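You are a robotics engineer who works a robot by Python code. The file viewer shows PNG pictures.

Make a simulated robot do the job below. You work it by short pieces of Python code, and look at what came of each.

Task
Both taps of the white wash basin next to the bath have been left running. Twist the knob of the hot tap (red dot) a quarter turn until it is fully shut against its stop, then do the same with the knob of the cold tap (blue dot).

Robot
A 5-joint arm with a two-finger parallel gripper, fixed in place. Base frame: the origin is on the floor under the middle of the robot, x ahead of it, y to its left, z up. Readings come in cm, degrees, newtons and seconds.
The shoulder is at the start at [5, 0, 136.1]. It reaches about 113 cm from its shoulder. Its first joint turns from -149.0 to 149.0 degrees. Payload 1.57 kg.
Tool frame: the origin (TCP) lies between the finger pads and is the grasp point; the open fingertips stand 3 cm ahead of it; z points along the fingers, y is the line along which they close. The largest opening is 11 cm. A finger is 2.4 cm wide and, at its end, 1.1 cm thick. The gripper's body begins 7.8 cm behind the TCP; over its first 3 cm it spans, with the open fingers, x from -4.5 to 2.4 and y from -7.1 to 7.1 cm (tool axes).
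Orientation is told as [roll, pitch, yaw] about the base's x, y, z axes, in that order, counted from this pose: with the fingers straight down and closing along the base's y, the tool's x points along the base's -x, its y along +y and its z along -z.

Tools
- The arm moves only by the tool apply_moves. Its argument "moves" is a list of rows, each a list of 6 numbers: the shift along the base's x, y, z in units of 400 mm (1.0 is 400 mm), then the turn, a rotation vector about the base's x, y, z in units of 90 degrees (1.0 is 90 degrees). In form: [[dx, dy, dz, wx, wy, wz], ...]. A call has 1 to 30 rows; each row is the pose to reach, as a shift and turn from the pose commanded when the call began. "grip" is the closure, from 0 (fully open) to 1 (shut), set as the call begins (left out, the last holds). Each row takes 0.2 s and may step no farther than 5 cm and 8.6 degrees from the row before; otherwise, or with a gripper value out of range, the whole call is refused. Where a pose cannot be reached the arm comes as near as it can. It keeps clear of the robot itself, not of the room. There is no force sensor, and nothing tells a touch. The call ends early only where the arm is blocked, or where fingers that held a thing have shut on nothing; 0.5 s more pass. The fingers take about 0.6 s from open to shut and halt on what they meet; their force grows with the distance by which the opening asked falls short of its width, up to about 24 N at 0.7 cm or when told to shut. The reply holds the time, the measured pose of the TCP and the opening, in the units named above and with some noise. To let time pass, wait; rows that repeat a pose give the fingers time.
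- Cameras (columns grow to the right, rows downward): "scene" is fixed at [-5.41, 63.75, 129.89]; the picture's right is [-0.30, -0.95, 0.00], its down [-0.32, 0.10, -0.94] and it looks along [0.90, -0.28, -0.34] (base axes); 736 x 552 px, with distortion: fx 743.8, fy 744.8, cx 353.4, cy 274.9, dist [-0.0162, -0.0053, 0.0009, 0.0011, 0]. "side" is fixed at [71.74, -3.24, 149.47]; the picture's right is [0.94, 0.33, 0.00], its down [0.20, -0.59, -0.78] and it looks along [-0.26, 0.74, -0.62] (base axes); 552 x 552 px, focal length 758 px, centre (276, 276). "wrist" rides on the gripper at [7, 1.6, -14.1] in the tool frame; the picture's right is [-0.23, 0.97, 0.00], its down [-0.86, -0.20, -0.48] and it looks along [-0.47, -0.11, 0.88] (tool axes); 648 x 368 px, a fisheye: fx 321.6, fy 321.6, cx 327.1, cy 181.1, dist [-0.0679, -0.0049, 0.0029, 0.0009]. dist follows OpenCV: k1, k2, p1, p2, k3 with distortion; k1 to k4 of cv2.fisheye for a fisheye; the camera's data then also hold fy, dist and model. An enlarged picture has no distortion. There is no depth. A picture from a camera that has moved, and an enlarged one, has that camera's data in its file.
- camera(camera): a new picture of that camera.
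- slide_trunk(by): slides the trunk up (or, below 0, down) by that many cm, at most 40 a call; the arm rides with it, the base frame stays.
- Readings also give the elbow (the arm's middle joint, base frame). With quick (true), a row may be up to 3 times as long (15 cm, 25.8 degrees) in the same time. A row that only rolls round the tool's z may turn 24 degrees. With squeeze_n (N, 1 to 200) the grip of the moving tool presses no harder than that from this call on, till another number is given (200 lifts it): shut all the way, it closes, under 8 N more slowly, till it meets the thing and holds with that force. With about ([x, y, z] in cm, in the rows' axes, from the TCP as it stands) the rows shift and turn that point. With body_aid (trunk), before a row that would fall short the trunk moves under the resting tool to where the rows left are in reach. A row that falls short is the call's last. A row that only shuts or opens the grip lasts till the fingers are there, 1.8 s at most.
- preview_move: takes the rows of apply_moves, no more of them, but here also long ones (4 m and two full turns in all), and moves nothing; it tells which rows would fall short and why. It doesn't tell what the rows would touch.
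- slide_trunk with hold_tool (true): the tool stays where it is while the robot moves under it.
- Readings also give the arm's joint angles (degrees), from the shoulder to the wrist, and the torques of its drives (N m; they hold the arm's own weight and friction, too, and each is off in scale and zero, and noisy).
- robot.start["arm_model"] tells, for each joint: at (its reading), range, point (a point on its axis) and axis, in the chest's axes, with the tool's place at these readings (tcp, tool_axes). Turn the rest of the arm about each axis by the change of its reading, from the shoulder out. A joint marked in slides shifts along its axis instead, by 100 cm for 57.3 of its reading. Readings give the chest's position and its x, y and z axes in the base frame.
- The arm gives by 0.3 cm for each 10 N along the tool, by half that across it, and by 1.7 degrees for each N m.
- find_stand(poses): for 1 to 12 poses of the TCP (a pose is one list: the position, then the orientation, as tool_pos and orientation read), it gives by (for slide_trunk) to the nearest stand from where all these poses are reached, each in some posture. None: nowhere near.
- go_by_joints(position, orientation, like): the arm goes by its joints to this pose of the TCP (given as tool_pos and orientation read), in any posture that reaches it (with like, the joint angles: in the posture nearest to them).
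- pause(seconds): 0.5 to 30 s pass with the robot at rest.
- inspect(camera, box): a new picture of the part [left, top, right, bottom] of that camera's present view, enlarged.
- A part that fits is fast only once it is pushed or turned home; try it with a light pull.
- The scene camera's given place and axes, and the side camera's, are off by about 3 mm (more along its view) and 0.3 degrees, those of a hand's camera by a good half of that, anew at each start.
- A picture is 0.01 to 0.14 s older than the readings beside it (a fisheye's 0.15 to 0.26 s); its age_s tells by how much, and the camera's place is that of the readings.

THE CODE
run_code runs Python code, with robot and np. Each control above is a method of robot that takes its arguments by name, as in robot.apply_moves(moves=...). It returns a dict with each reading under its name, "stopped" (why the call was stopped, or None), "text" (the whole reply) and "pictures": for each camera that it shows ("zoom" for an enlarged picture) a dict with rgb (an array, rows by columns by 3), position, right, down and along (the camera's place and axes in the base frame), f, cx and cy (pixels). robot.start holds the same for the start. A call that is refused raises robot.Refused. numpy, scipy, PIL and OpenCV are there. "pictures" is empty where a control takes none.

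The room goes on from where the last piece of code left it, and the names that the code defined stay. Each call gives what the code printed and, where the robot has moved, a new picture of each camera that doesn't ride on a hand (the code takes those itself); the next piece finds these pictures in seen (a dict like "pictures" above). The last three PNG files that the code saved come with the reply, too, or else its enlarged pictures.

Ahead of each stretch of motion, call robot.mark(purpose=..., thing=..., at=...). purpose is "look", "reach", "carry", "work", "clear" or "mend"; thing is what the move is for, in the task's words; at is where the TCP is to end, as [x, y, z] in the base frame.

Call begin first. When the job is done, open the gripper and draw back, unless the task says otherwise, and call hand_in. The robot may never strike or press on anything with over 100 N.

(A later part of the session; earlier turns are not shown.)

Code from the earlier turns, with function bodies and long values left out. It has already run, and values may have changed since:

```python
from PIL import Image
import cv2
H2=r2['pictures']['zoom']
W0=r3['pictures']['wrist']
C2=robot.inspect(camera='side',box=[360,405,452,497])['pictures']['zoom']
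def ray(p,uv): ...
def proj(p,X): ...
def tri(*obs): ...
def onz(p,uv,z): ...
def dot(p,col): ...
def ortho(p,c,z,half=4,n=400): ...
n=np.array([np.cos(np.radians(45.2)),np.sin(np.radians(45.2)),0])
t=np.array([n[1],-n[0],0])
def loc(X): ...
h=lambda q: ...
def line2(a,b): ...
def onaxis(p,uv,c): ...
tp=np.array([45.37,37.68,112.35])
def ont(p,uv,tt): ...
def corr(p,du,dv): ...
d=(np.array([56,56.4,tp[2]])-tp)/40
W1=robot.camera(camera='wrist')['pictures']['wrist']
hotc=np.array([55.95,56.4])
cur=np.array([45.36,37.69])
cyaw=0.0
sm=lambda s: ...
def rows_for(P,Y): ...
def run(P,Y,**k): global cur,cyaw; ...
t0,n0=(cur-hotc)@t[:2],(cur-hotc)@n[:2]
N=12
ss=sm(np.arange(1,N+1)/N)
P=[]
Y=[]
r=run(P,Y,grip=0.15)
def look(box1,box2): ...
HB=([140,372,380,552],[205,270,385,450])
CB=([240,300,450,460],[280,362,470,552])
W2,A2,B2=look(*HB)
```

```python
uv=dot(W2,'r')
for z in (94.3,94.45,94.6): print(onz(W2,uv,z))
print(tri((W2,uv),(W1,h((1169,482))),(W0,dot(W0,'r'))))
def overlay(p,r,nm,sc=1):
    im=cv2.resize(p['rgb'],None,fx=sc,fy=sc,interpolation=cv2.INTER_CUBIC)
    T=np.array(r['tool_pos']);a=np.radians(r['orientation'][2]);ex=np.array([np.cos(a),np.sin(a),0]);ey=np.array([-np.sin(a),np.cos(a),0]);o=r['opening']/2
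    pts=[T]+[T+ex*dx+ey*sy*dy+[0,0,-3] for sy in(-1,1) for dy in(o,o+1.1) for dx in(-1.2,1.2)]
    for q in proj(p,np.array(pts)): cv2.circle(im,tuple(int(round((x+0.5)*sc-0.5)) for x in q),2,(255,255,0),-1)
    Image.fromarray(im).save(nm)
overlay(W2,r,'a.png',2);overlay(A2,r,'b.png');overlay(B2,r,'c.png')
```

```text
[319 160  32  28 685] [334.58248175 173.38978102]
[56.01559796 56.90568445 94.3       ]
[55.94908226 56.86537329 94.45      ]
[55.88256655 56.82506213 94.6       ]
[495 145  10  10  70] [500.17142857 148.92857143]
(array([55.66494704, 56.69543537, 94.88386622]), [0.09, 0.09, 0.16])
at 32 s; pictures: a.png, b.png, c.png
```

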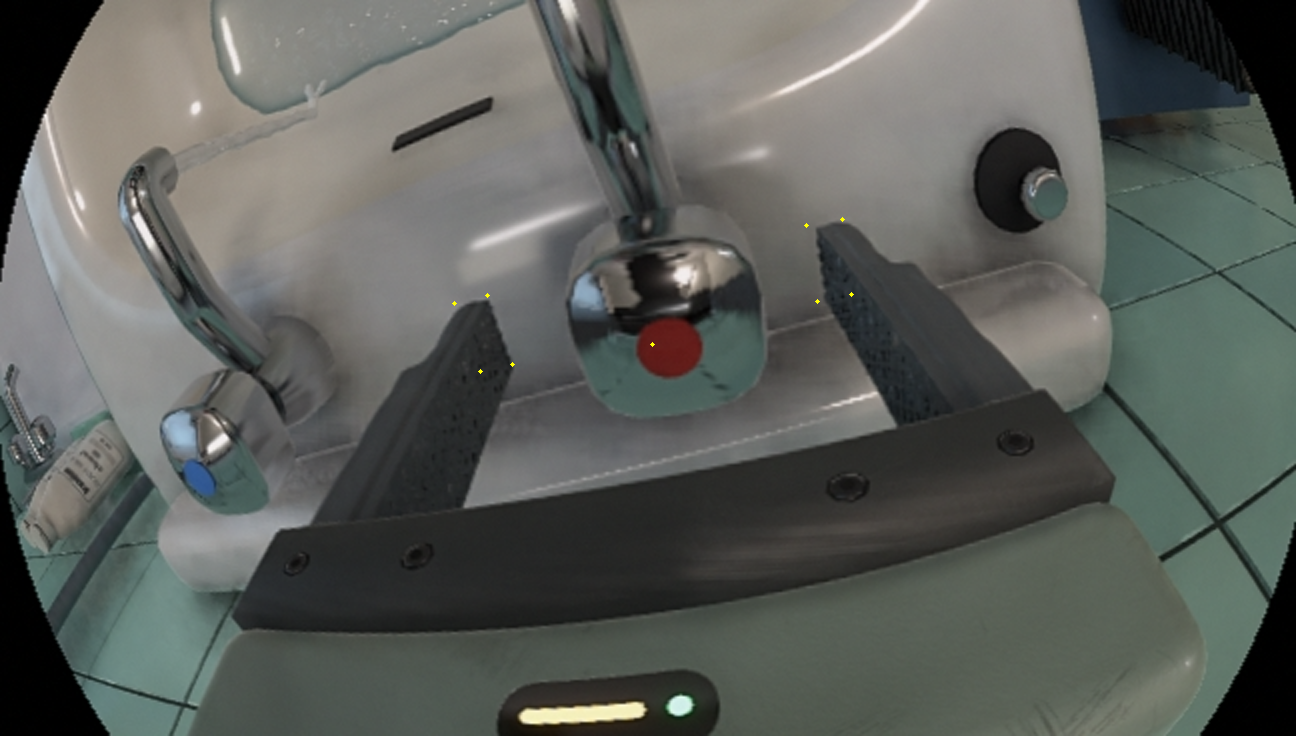

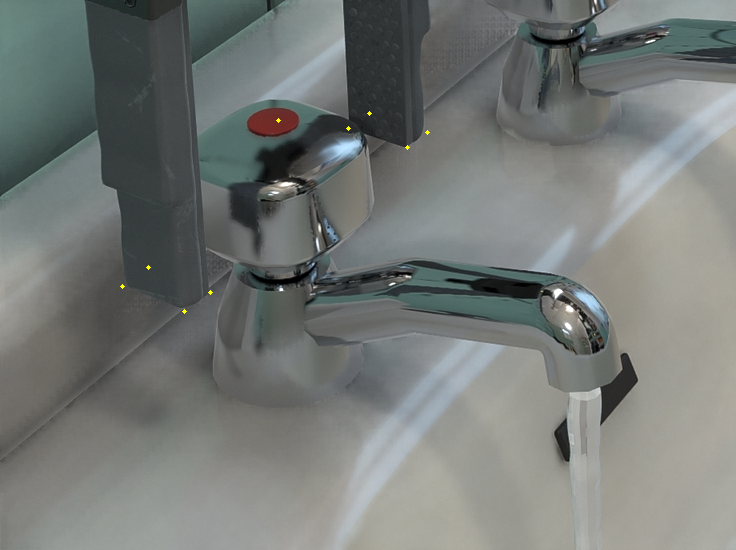

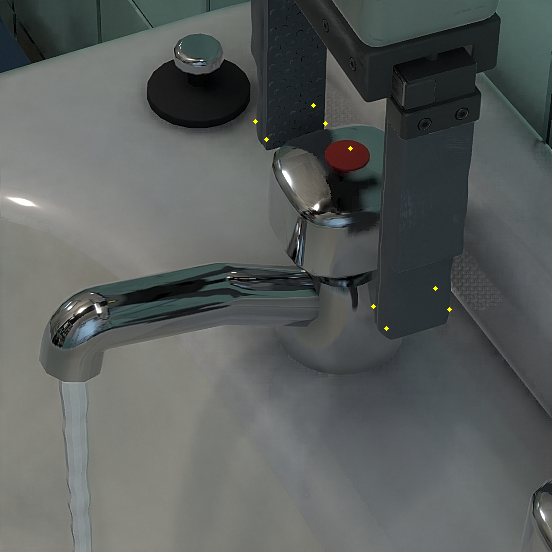

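```python
hotc=np.array([55.79,56.62])
robot.mark(purpose='reach',thing='knob of the hot tap',at=[55.8,56.6,94.5])
r=run([hotc]*4,[41.3]*4,grip=1.0)
robot.mark(purpose='work',thing='knob of the hot tap',at=[55.8,56.6,94.5])
if 4.4<r['opening']<5.4:
    r=run([hotc]*3,[38.3,33.3,29.3])
W3,A3,B3=look(*HB);dot(W3,'r')
```

```text
None 33.3 [55.88, 56.56, 94.53] [-0.1, -0.1, 41.2] 5.15 [-48.1, 0.0, 0.0, 13.7, -0.1, -89.9, 6.9] [-0.03, 0.01, -0.06, 0.29, 0.04, 0.08, -0.01]
None 34.3 [55.88, 56.55, 94.53] [0.0, -0.1, 29.3] 5.19 [-48.1, 0.0, 0.0, 13.7, -0.1, -89.9, 18.8] [-0.06, -0.01, -0.03, 0.13, 0.05, 0.07, 0.08]
[316 161  26  23 367] [329.73569482 169.95640327]
at 34 s; pictures: scene, side, a.png, b.png, c.png
```

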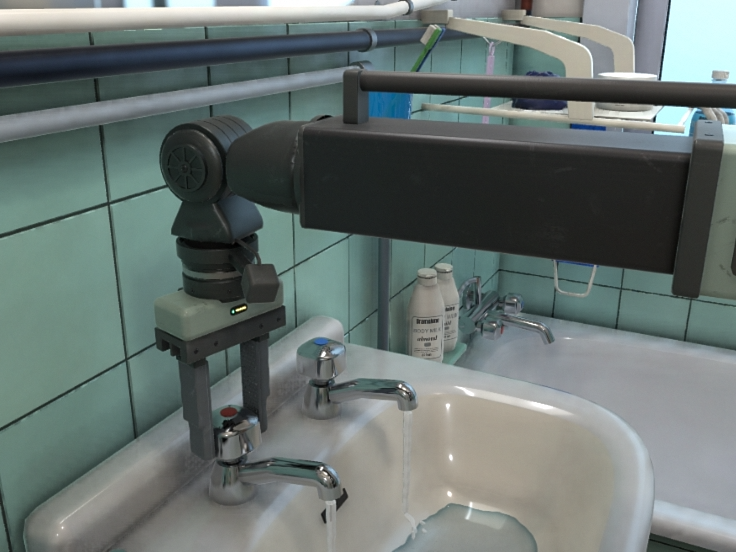

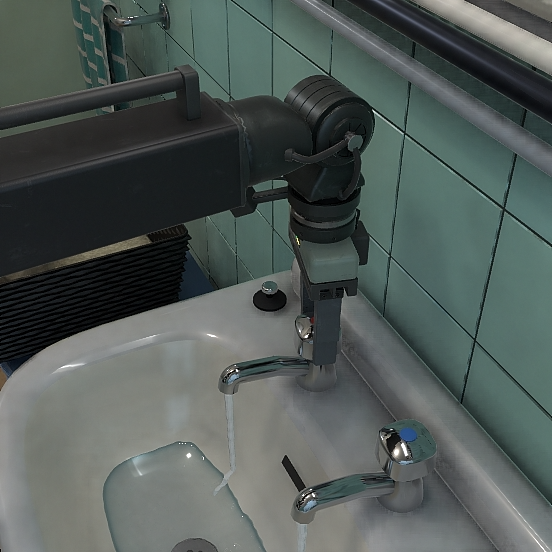

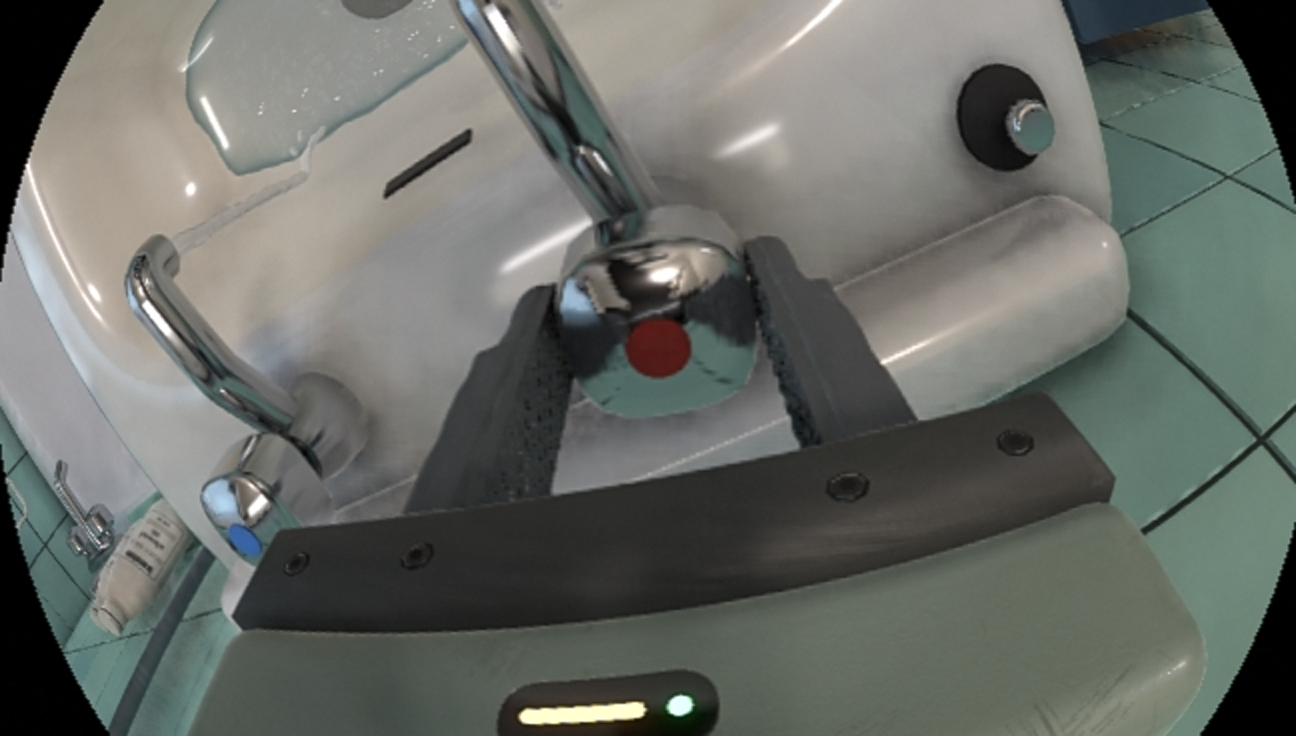

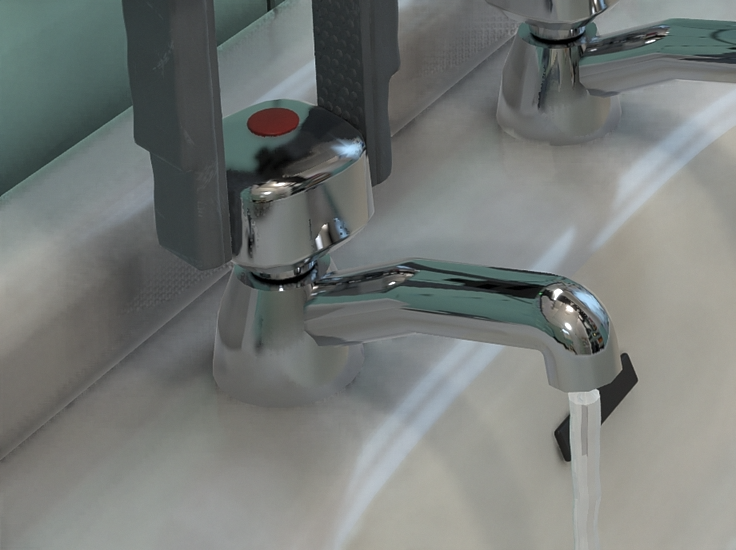

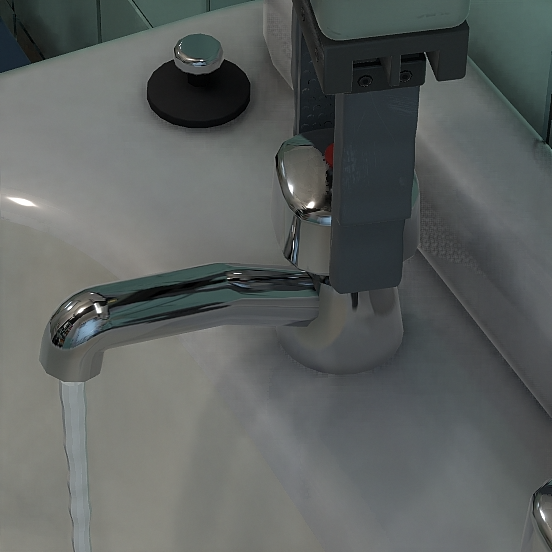

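```python
Y=list(np.linspace(29.3,-42,10)[1:])+[-46,-48]
r=run([hotc]*len(Y),Y)
W4,A4,B4=look(*HB);dot(W4,'r')
```

```text
None 36.7 [55.87, 56.54, 94.56] [-0.1, -0.2, -46.7] 5.19 [-48.1, 0.0, 0.0, 13.8, -0.1, -90.3, 94.7] [-0.34, -0.02, -0.02, 2.94, 0.16, 0.66, 0.81]
[313 161  30  26 597] [327.41038526 173.69179229]
at 37 s; pictures: scene, side, a.png, b.png, c.png
```

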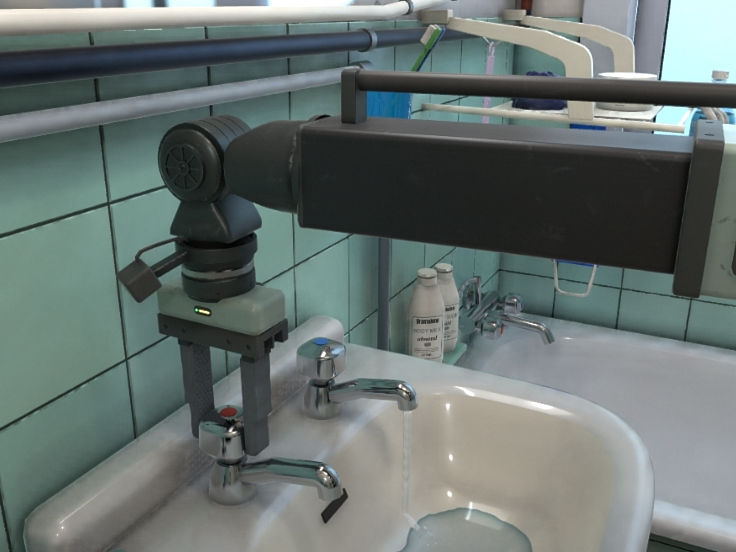

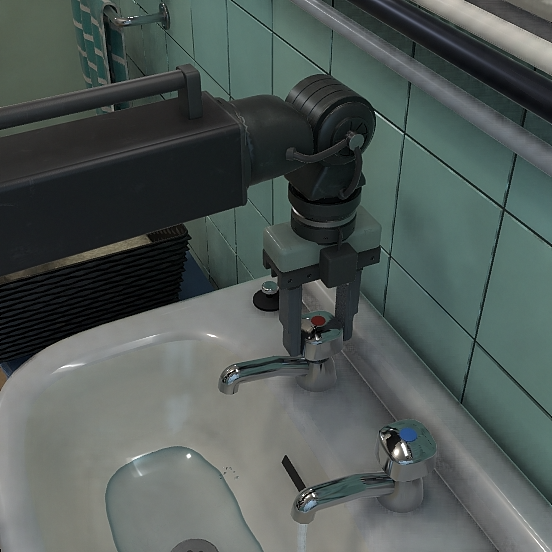

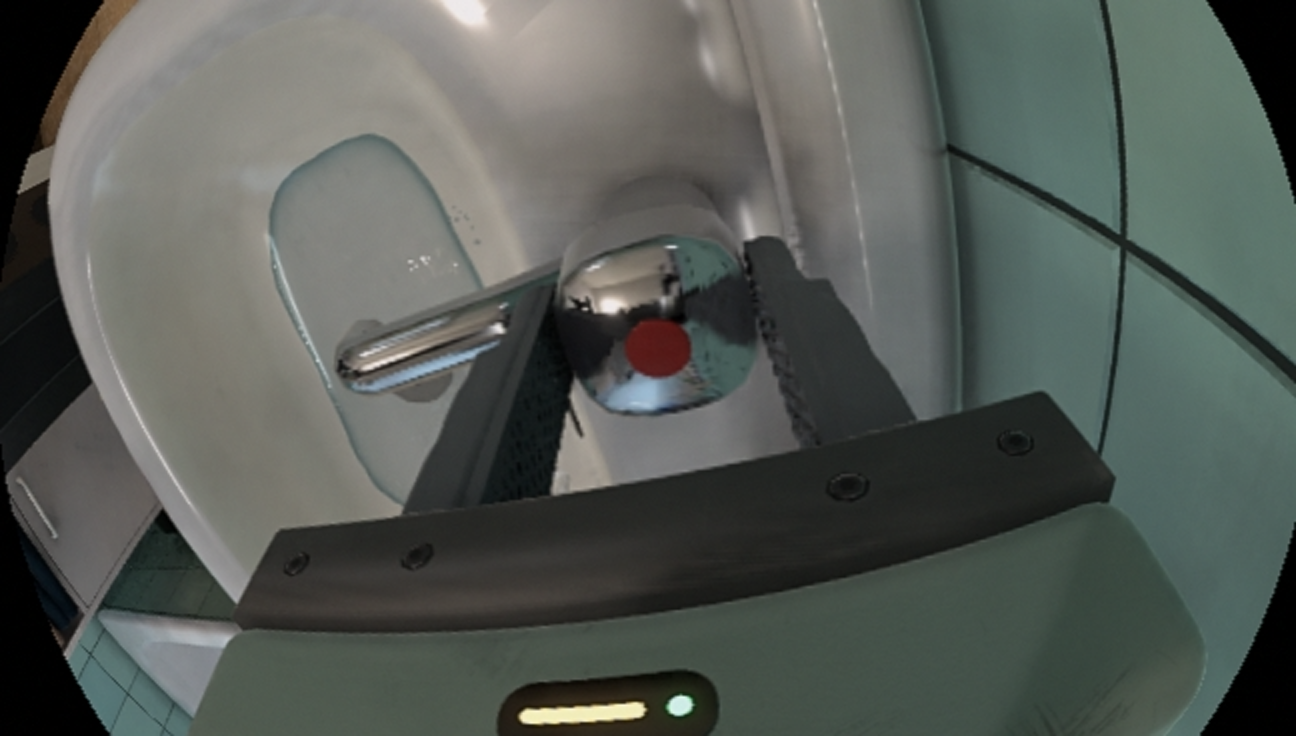

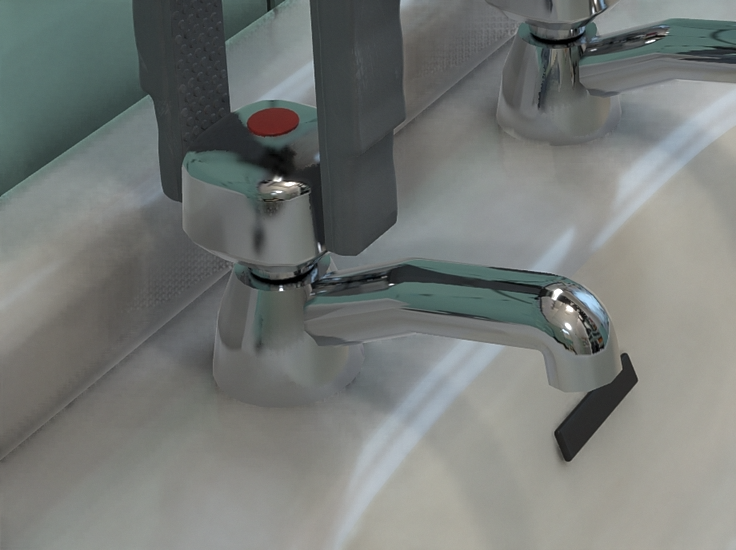

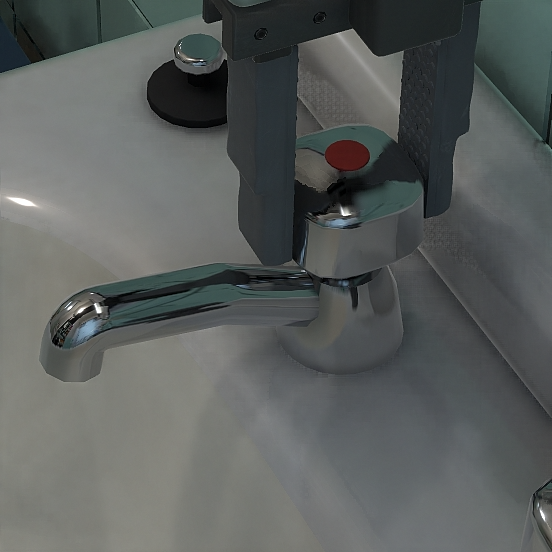

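```python
H1b=robot.inspect(camera='scene',box=[170,380,290,500])['pictures']['zoom']
rr=robot.inspect(camera='side',box=[272,295,364,387]);H2b=rr['pictures']['zoom'];print(rr['text'])
Wz=robot.inspect(camera='wrist',box=[230,100,430,220])['pictures']['zoom']
Image.fromarray(H1b['rgb']).save('a.png');Image.fromarray(H2b['rgb']).save('b.png')
Image.fromarray(np.hstack([ortho(W2,onz(W2,(334.6,173.4),94.5),93.45,n=500),ortho(Wz,onz(W4,(329,173.5),94.5),93.45,n=500)])).save('c.png')
```

```text
6.00 times; it has an f, cx and cy of its own
at 37 s; pictures: a.png, b.png, c.png
```

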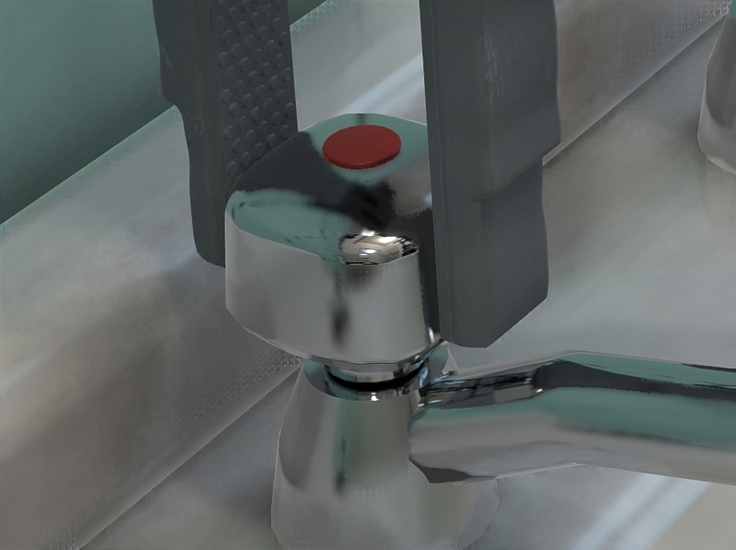

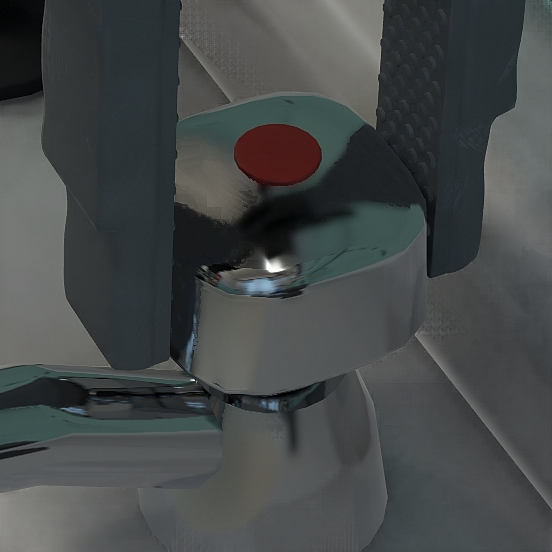

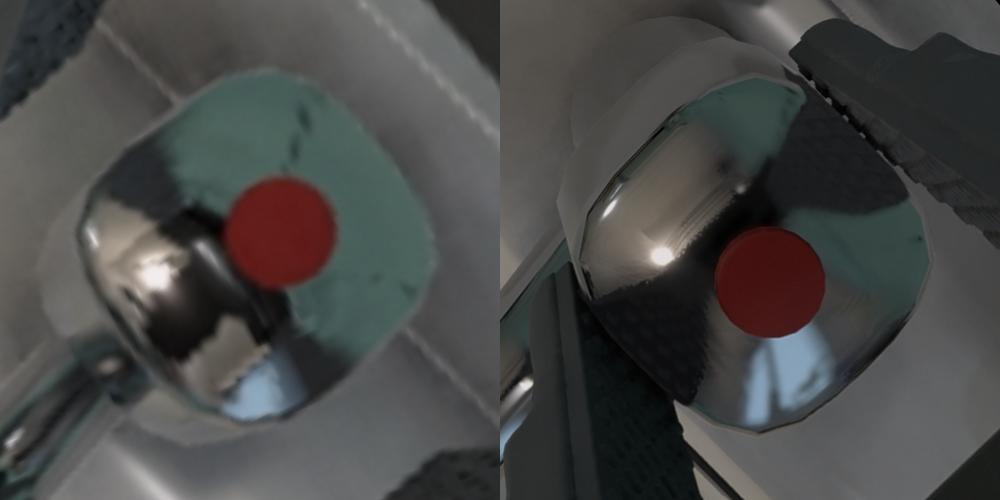

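```python
r=run([hotc],[-50])
H1c=robot.inspect(camera='scene',box=[170,380,290,500])['pictures']['zoom']
H2c=robot.inspect(camera='side',box=[272,295,364,387])['pictures']['zoom']
up=lambda a:cv2.resize(a,None,fx=2,fy=2,interpolation=cv2.INTER_CUBIC)
Image.fromarray(np.vstack([up(p['rgb'][80:300,160:450]) for p in (H2,H2b,H2c)])).save('a.png')
Image.fromarray(np.clip(np.abs(H2c['rgb'].astype(int)-H2b['rgb'])*5,0,255).astype('uint8')).save('b.png')
Image.fromarray(np.clip(np.abs(H1c['rgb'].astype(int)-H1b['rgb'])*5,0,255).astype('uint8')).save('c.png')
```

```text
None 37.7 [55.85, 56.58, 94.57] [-0.3, -0.2, -48.5] 5.18 [-48.1, 0.0, 0.0, 13.8, -0.2, -90.3, 96.7] [-0.12, 0.03, -0.03, 1.56, 0.31, 0.89, 0.89]
at 38 s; pictures: scene, side, a.png, b.png, c.png
```

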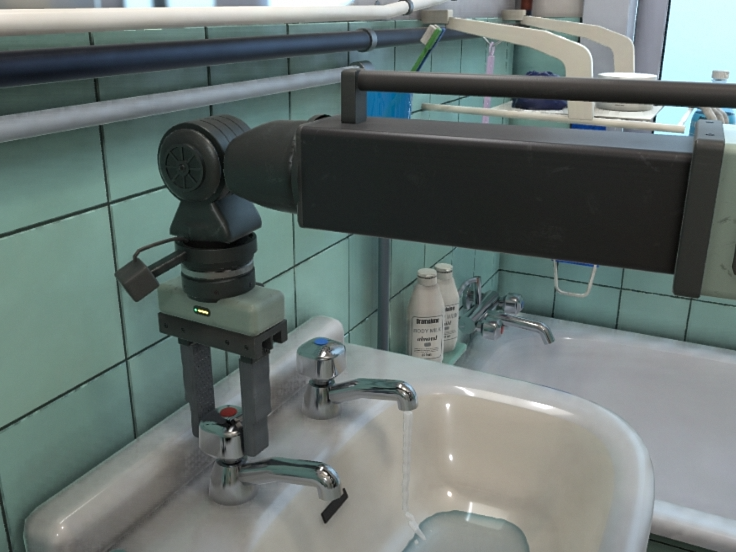

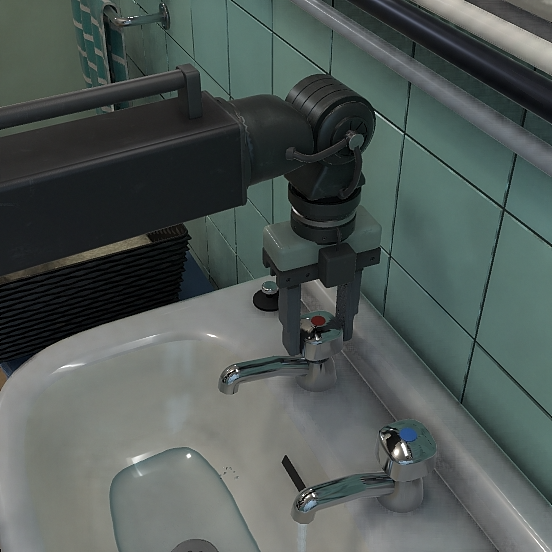

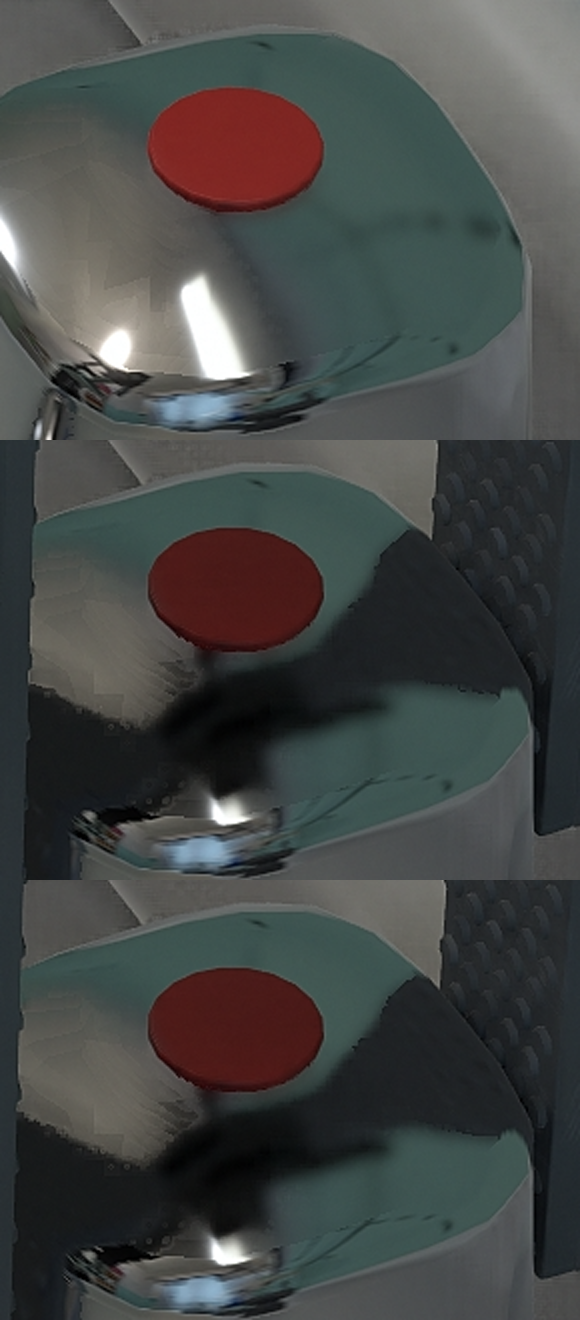

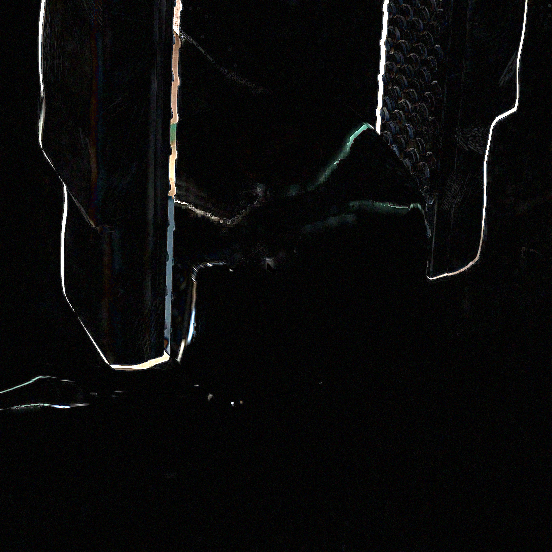

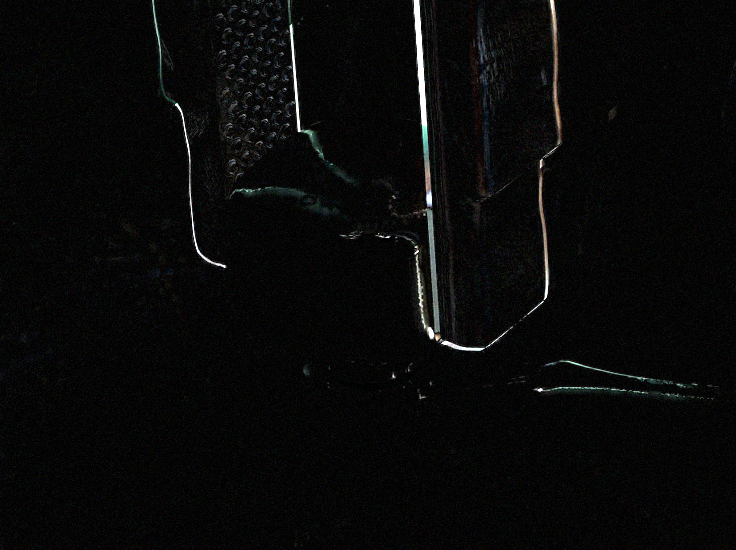

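```python
robot.mark(purpose='clear',thing='knob of the hot tap',at=[55.8,56.6,98.8])
r=run([hotc],[-50],grip=0.34)
assert r['opening']>6.5
r=robot.slide_trunk(by=4.3);print(r['stopped'],r['tool_pos'],r['orientation'])
coldc=np.array([68.15,44.24])
robot.mark(purpose='reach',thing='knob of the cold tap',at=[68.2,44.2,94.5])
N=13
w=np.array([0.35,0.75]+[1]*(N-4)+[0.75,0.35]);ss=np.cumsum(w)/w.sum()
P=[hotc+(coldc-hotc)*s_ for s_ in ss];Y=[-50+(42+50)*s_ for s_ in ss]
pv=robot.preview_move(moves=rows_for(P,Y))['text'];print(pv,np.diff(Y).max())
assert 'every row' in pv and r['tool_pos'][2]>98.4
r=run(P,Y)
W5,A5,B5=look(*CB);uv=dot(W5,'b');print(onz(W5,uv,94.5))
```

```text
None 38.6 [55.92, 56.6, 94.57] [-0.1, 0.0, -49.8] 7.19 [-48.0, 0.0, 0.0, 13.8, 0.0, -90.1, 97.8] [0.29, -0.03, -0.01, -0.06, 0.06, 0.07, 0.03]
None [55.77, 56.63, 98.94] [-0.1, 0.0, -49.9]
every row is in reach 8.214285714285722
None 42.9 [68.17, 44.13, 98.88] [0.2, 0.0, 42.1] 7.19 [-34.9, 0.0, 0.0, 14.4, 0.2, -90.1, -7.1] [-0.32, -0.01, -0.06, -0.16, -0.07, 0.06, 0.04]
[314 130  26  23 492] [326.68292683 140.80894309]
[68.19807967 44.35242669 94.5       ]
at 43 s; pictures: scene, side, a.png, b.png, c.png
```

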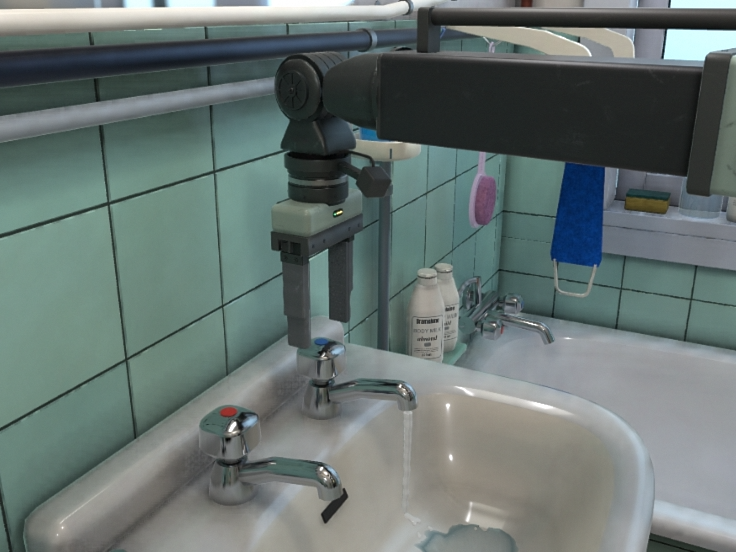

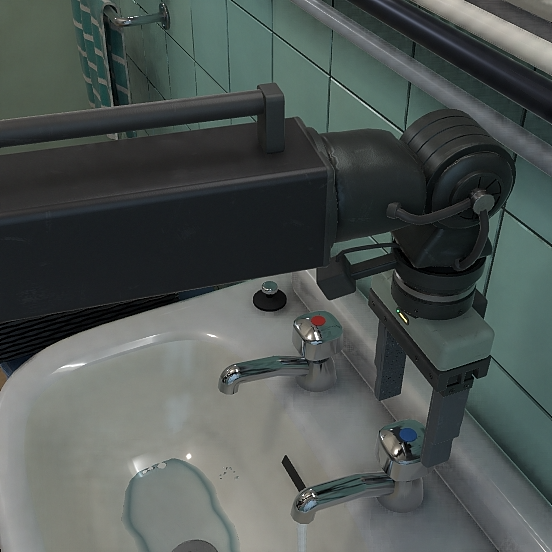

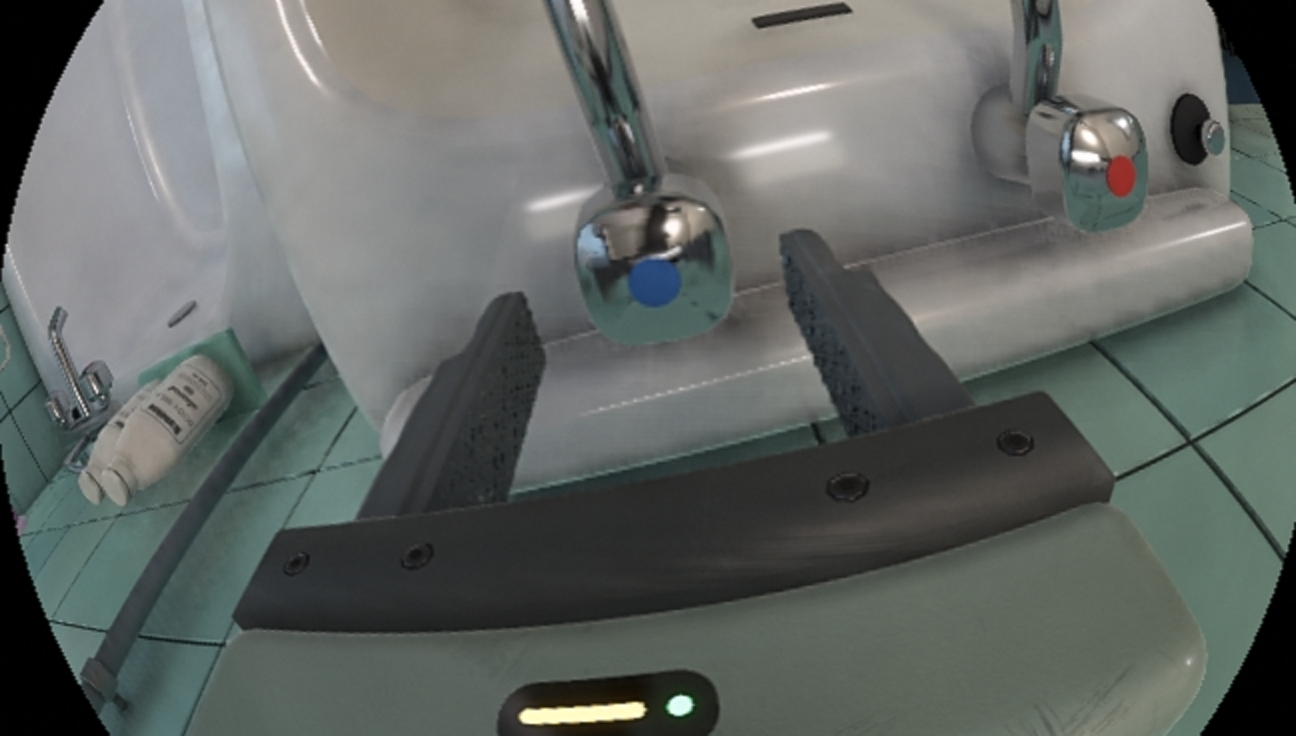

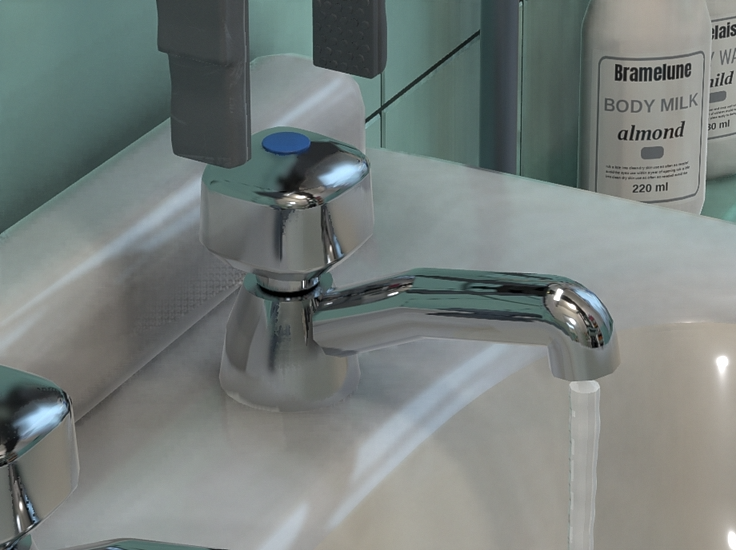

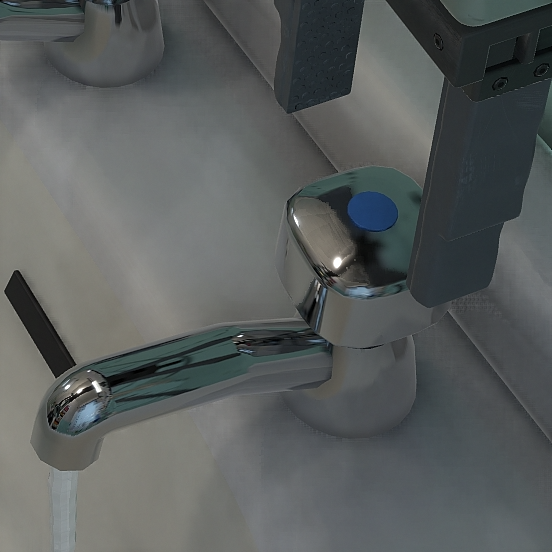

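```python
r=robot.slide_trunk(by=-4.35);print(r['stopped'],r['tool_pos'],r['orientation'])
r=run([coldc],[42],grip=1.0)
assert 4.6<r['opening']<5.5
robot.mark(purpose='work',thing='knob of the cold tap',at=[68.2,44.2,94.5])
r=run([coldc]*2,[37,30])
if abs(r['joint torques'][6])<0.45:
    Y=list(np.linspace(30,-43,10)[1:])+[-47.5,-50]
    r=run([coldc]*len(Y),Y)
W6,A6,B6=look(*CB)
```

```text
None [68.18, 44.12, 94.39] [0.2, 0.0, 41.8]
None 49.5 [68.1, 44.07, 94.47] [0.1, 0.0, 41.8] 5.18 [-34.9, 0.0, 0.0, 14.4, 0.1, -90.0, -6.9] [-0.18, 0.0, -0.04, -0.57, 0.07, -0.11, 0.0]
None 50.4 [68.1, 44.06, 94.47] [0.1, 0.0, 30.2] 5.18 [-34.9, 0.0, 0.0, 14.4, 0.1, -90.0, 4.9] [-0.12, 0.01, -0.05, -0.69, 0.13, -0.13, 0.05]
None 53.0 [68.08, 44.04, 94.49] [-0.3, 0.0, -48.7] 5.24 [-35.0, 0.0, 0.0, 14.4, -0.2, -90.3, 83.7] [-0.88, 0.02, -0.04, 3.19, 0.39, 0.73, 0.8]
at 53 s; pictures: scene, side, a.png, b.png, c.png
```

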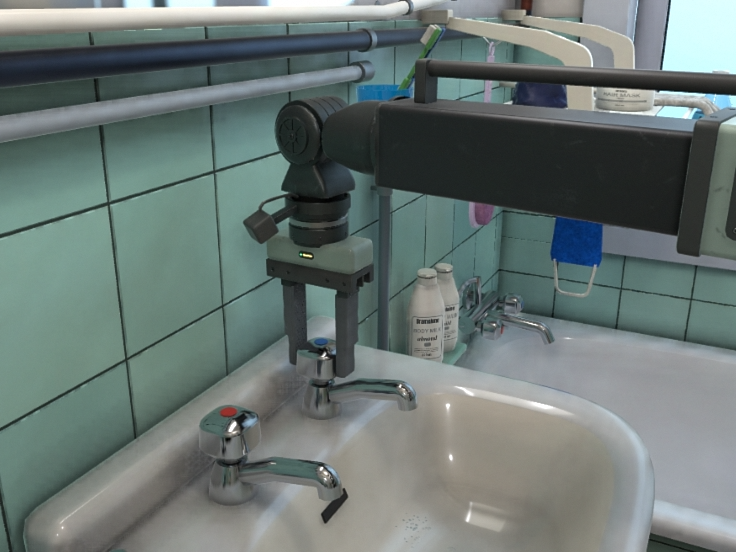

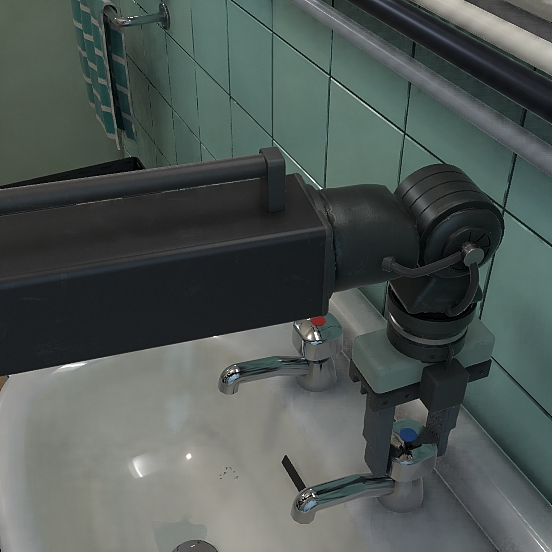

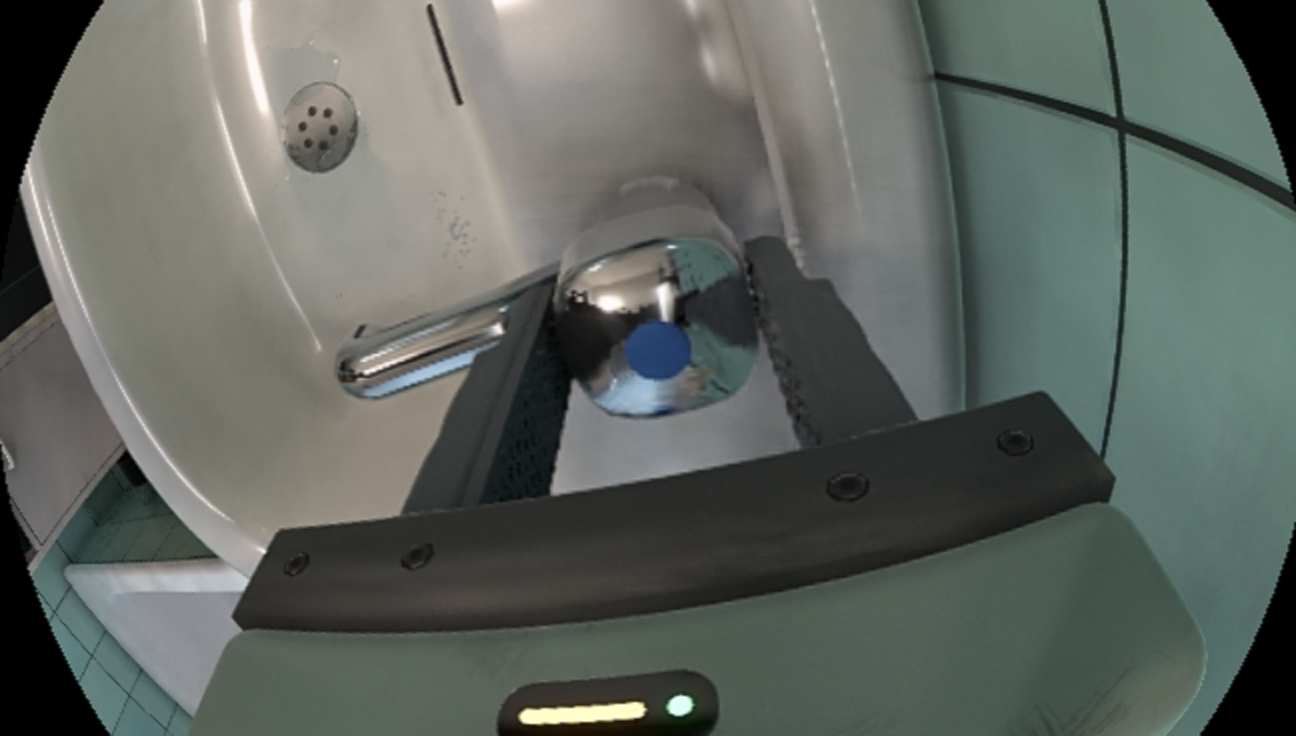

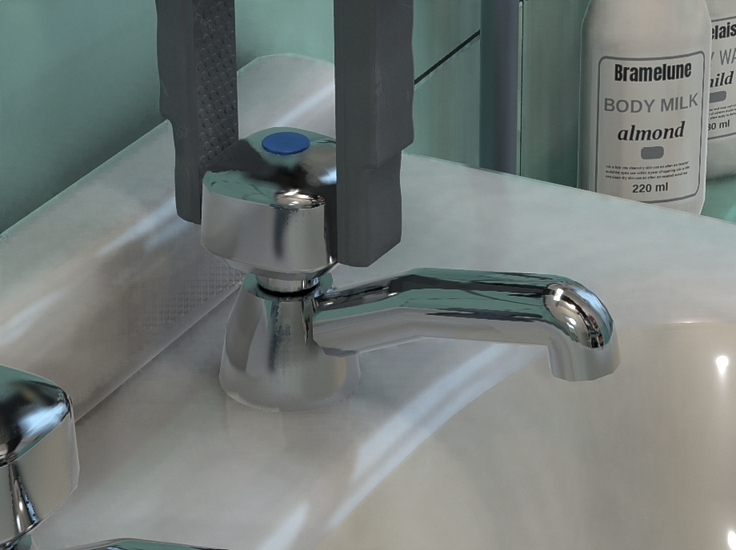

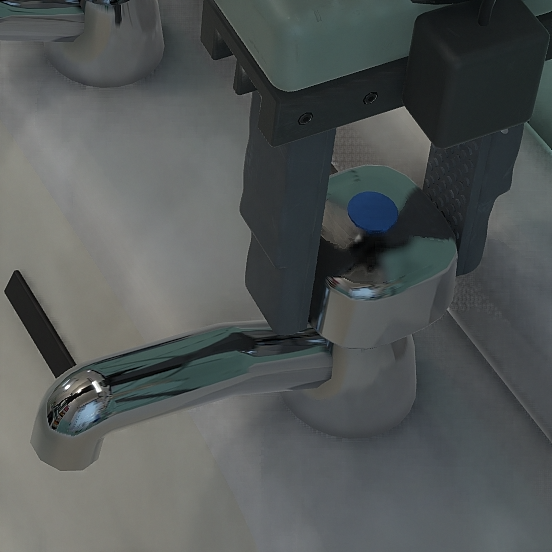

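```python
C2b=robot.inspect(camera='side',box=[360,405,452,497])['pictures']['zoom']
C1b=robot.inspect(camera='scene',box=[262,320,382,410])['pictures']['zoom']
Wz2=robot.inspect(camera='wrist',box=[230,100,430,220])['pictures']['zoom']
a=ortho(H2c,onz(H2,dot(H2,'r'),94.4),93.3,n=600);b=ortho(C2b,onz(C2,dot(C2,'b'),94.4),93.3,n=600)
c=ortho(Wz,onz(Wz,dot(Wz,'r'),94.5),93.45,n=600);d=ortho(Wz2,onz(Wz2,dot(Wz2,'b'),94.5),93.45,n=600)
Image.fromarray(np.vstack([np.hstack([a,b]),np.hstack([c,d])])).save('a.png')
```

```text
[ 234  124   87   59 4037] [277.15779044 152.96086203]
[ 238  137  104   86 6868] [289.49170064 178.87143273]
Traceback (most recent call last):
  File "code16", line 6, in <module>
    c=ortho(Wz,onz(Wz,dot(Wz,'r'),94.5),93.45,n=600);d=ortho(Wz2,onz(Wz2,dot(Wz2,'b'),94.5),93.45,n=600)
                      ~~~^^^^^^^^
  File "code2", line 34, in dot
    i=1+np.argmax(st[1:,4]);print(st[i],c[i]);return c[i]
        ~~~~~~~~~^^^^^^^^^^
ValueError: attempt to get argmax of an empty sequence
at 53 s; pictures: 066_zoom.png, 067_zoom.png, 068_zoom.png
```

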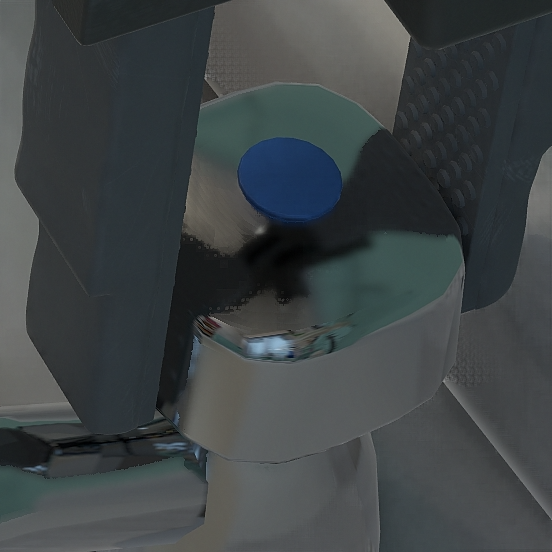

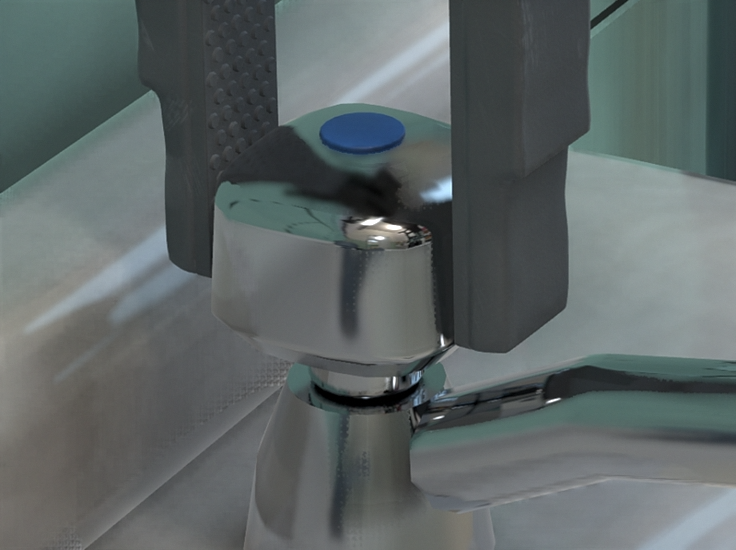

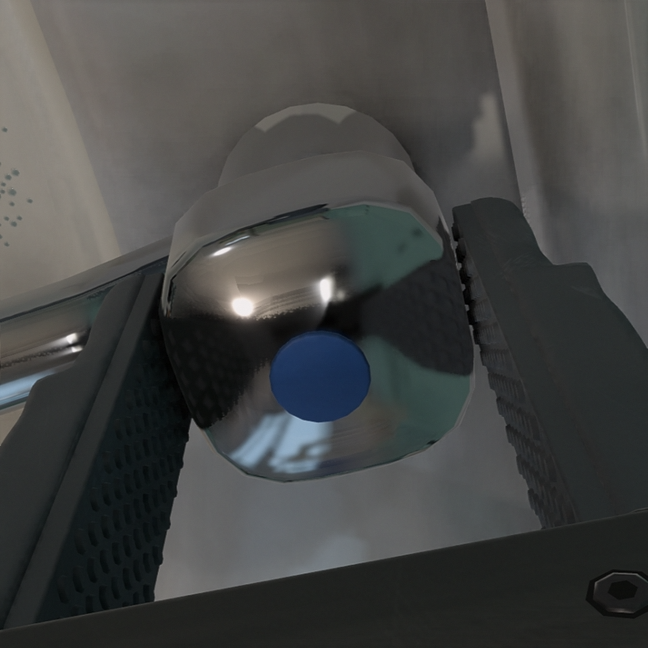

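```python
c=ortho(Wz,onz(W4,(329,173.5),94.5),93.45,n=600);d=ortho(Wz2,onz(Wz2,(320,378),94.5),93.45,n=600)
Image.fromarray(np.vstack([np.hstack([a,b]),np.hstack([c,d])])).save('a.png')
for nm,p,q1,q2 in [('hot before',H2,(295,94),(262,296)),('hot now',H2c,(275,92),(283,296)),('cold before',C2,(290,84),(262,361)),('cold now',C2b,(274,82),(281,362))]:
    v=onz(p,q1,93.3)-onz(p,q2,93.3);print(nm,np.degrees(np.arctan2(v[1],v[0]))-45)
```

```text
hot before 55.37017223153816
hot now 63.14597841937098
cold before 52.038252065749944
cold now 57.608051811017816
at 53 s; pictures: a.png
```

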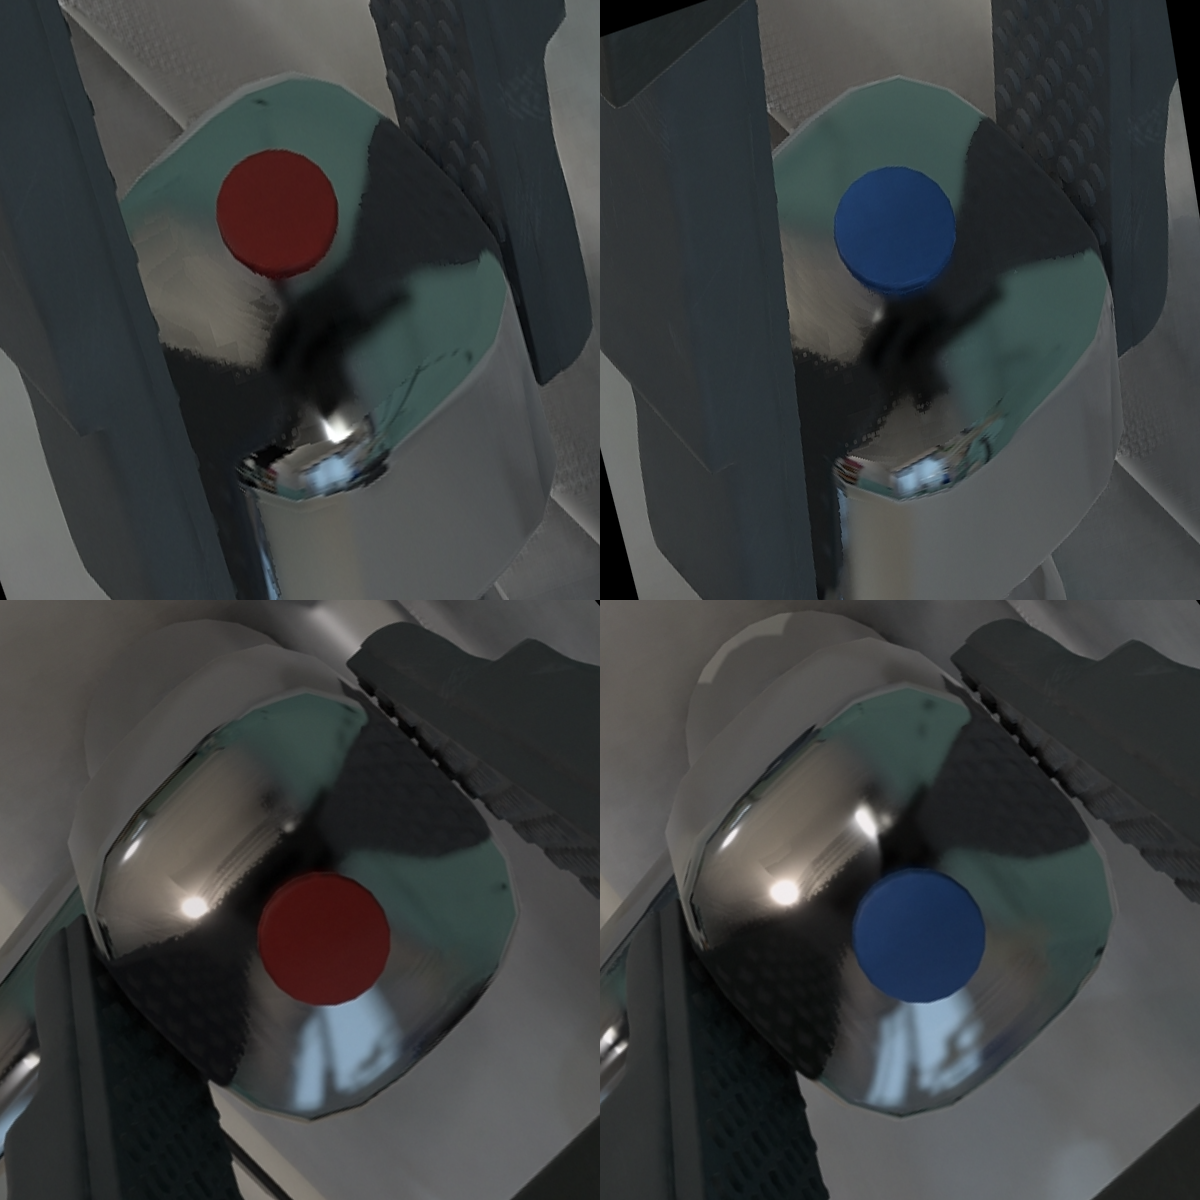

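```python
end=coldc-16*np.array([np.cos(np.radians(35)),np.sin(np.radians(35))])
robot.mark(purpose='clear',thing='knob of the cold tap',at=[float(end[0]),float(end[1]),98.9])
r=run([coldc],[-50],grip=0.34)
assert r['opening']>6.5
r=robot.slide_trunk(by=4.4);print(r['stopped'],r['tool_pos'])
assert r['tool_pos'][2]>98.4
ss=sm(np.arange(1,8)/7)
r=run([coldc+(end-coldc)*s_ for s_ in ss],[-50]*7,grip=0.0)
H2e=robot.inspect(camera='side',box=[272,295,364,387])['pictures']['zoom']
C2e=robot.inspect(camera='side',box=[360,405,452,497])['pictures']['zoom']
H1e=robot.inspect(camera='scene',box=[170,380,290,500])['pictures']['zoom']
C1e=robot.inspect(camera='scene',box=[262,320,382,410])['pictures']['zoom']
E=robot.inspect(camera='scene',box=[170,320,480,552])['pictures']['zoom']
Image.fromarray(E['rgb']).save('a.png')
Image.fromarray(np.vstack([np.hstack([H2c['rgb'],C2b['rgb']]),np.hstack([H2e['rgb'],C2e['rgb']])])).save('b.png')
Image.fromarray(np.vstack([np.hstack([H1c['rgb'],C1b['rgb']]),np.hstack([H1e['rgb'],C1e['rgb']])])).save('c.png')
```

```text
None 54.0 [68.1, 44.08, 94.47] [-0.1, 0.1, -49.9] 7.23 [-34.9, 0.0, 0.0, 14.4, 0.1, -90.1, 84.8] [-0.59, 0.03, -0.06, 0.17, 0.04, 0.05, 0.04]
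None [68.2, 44.22, 98.96]
None 56.7 [54.88, 34.98, 98.8] [0.0, 0.1, -49.9] 11.01 [-35.0, 0.0, 0.0, 5.2, 0.1, -90.0, 84.9] [-0.05, -0.03, -0.07, 0.6, 0.05, -0.05, 0.0]
at 57 s; pictures: scene, side, a.png, b.png, c.png
```

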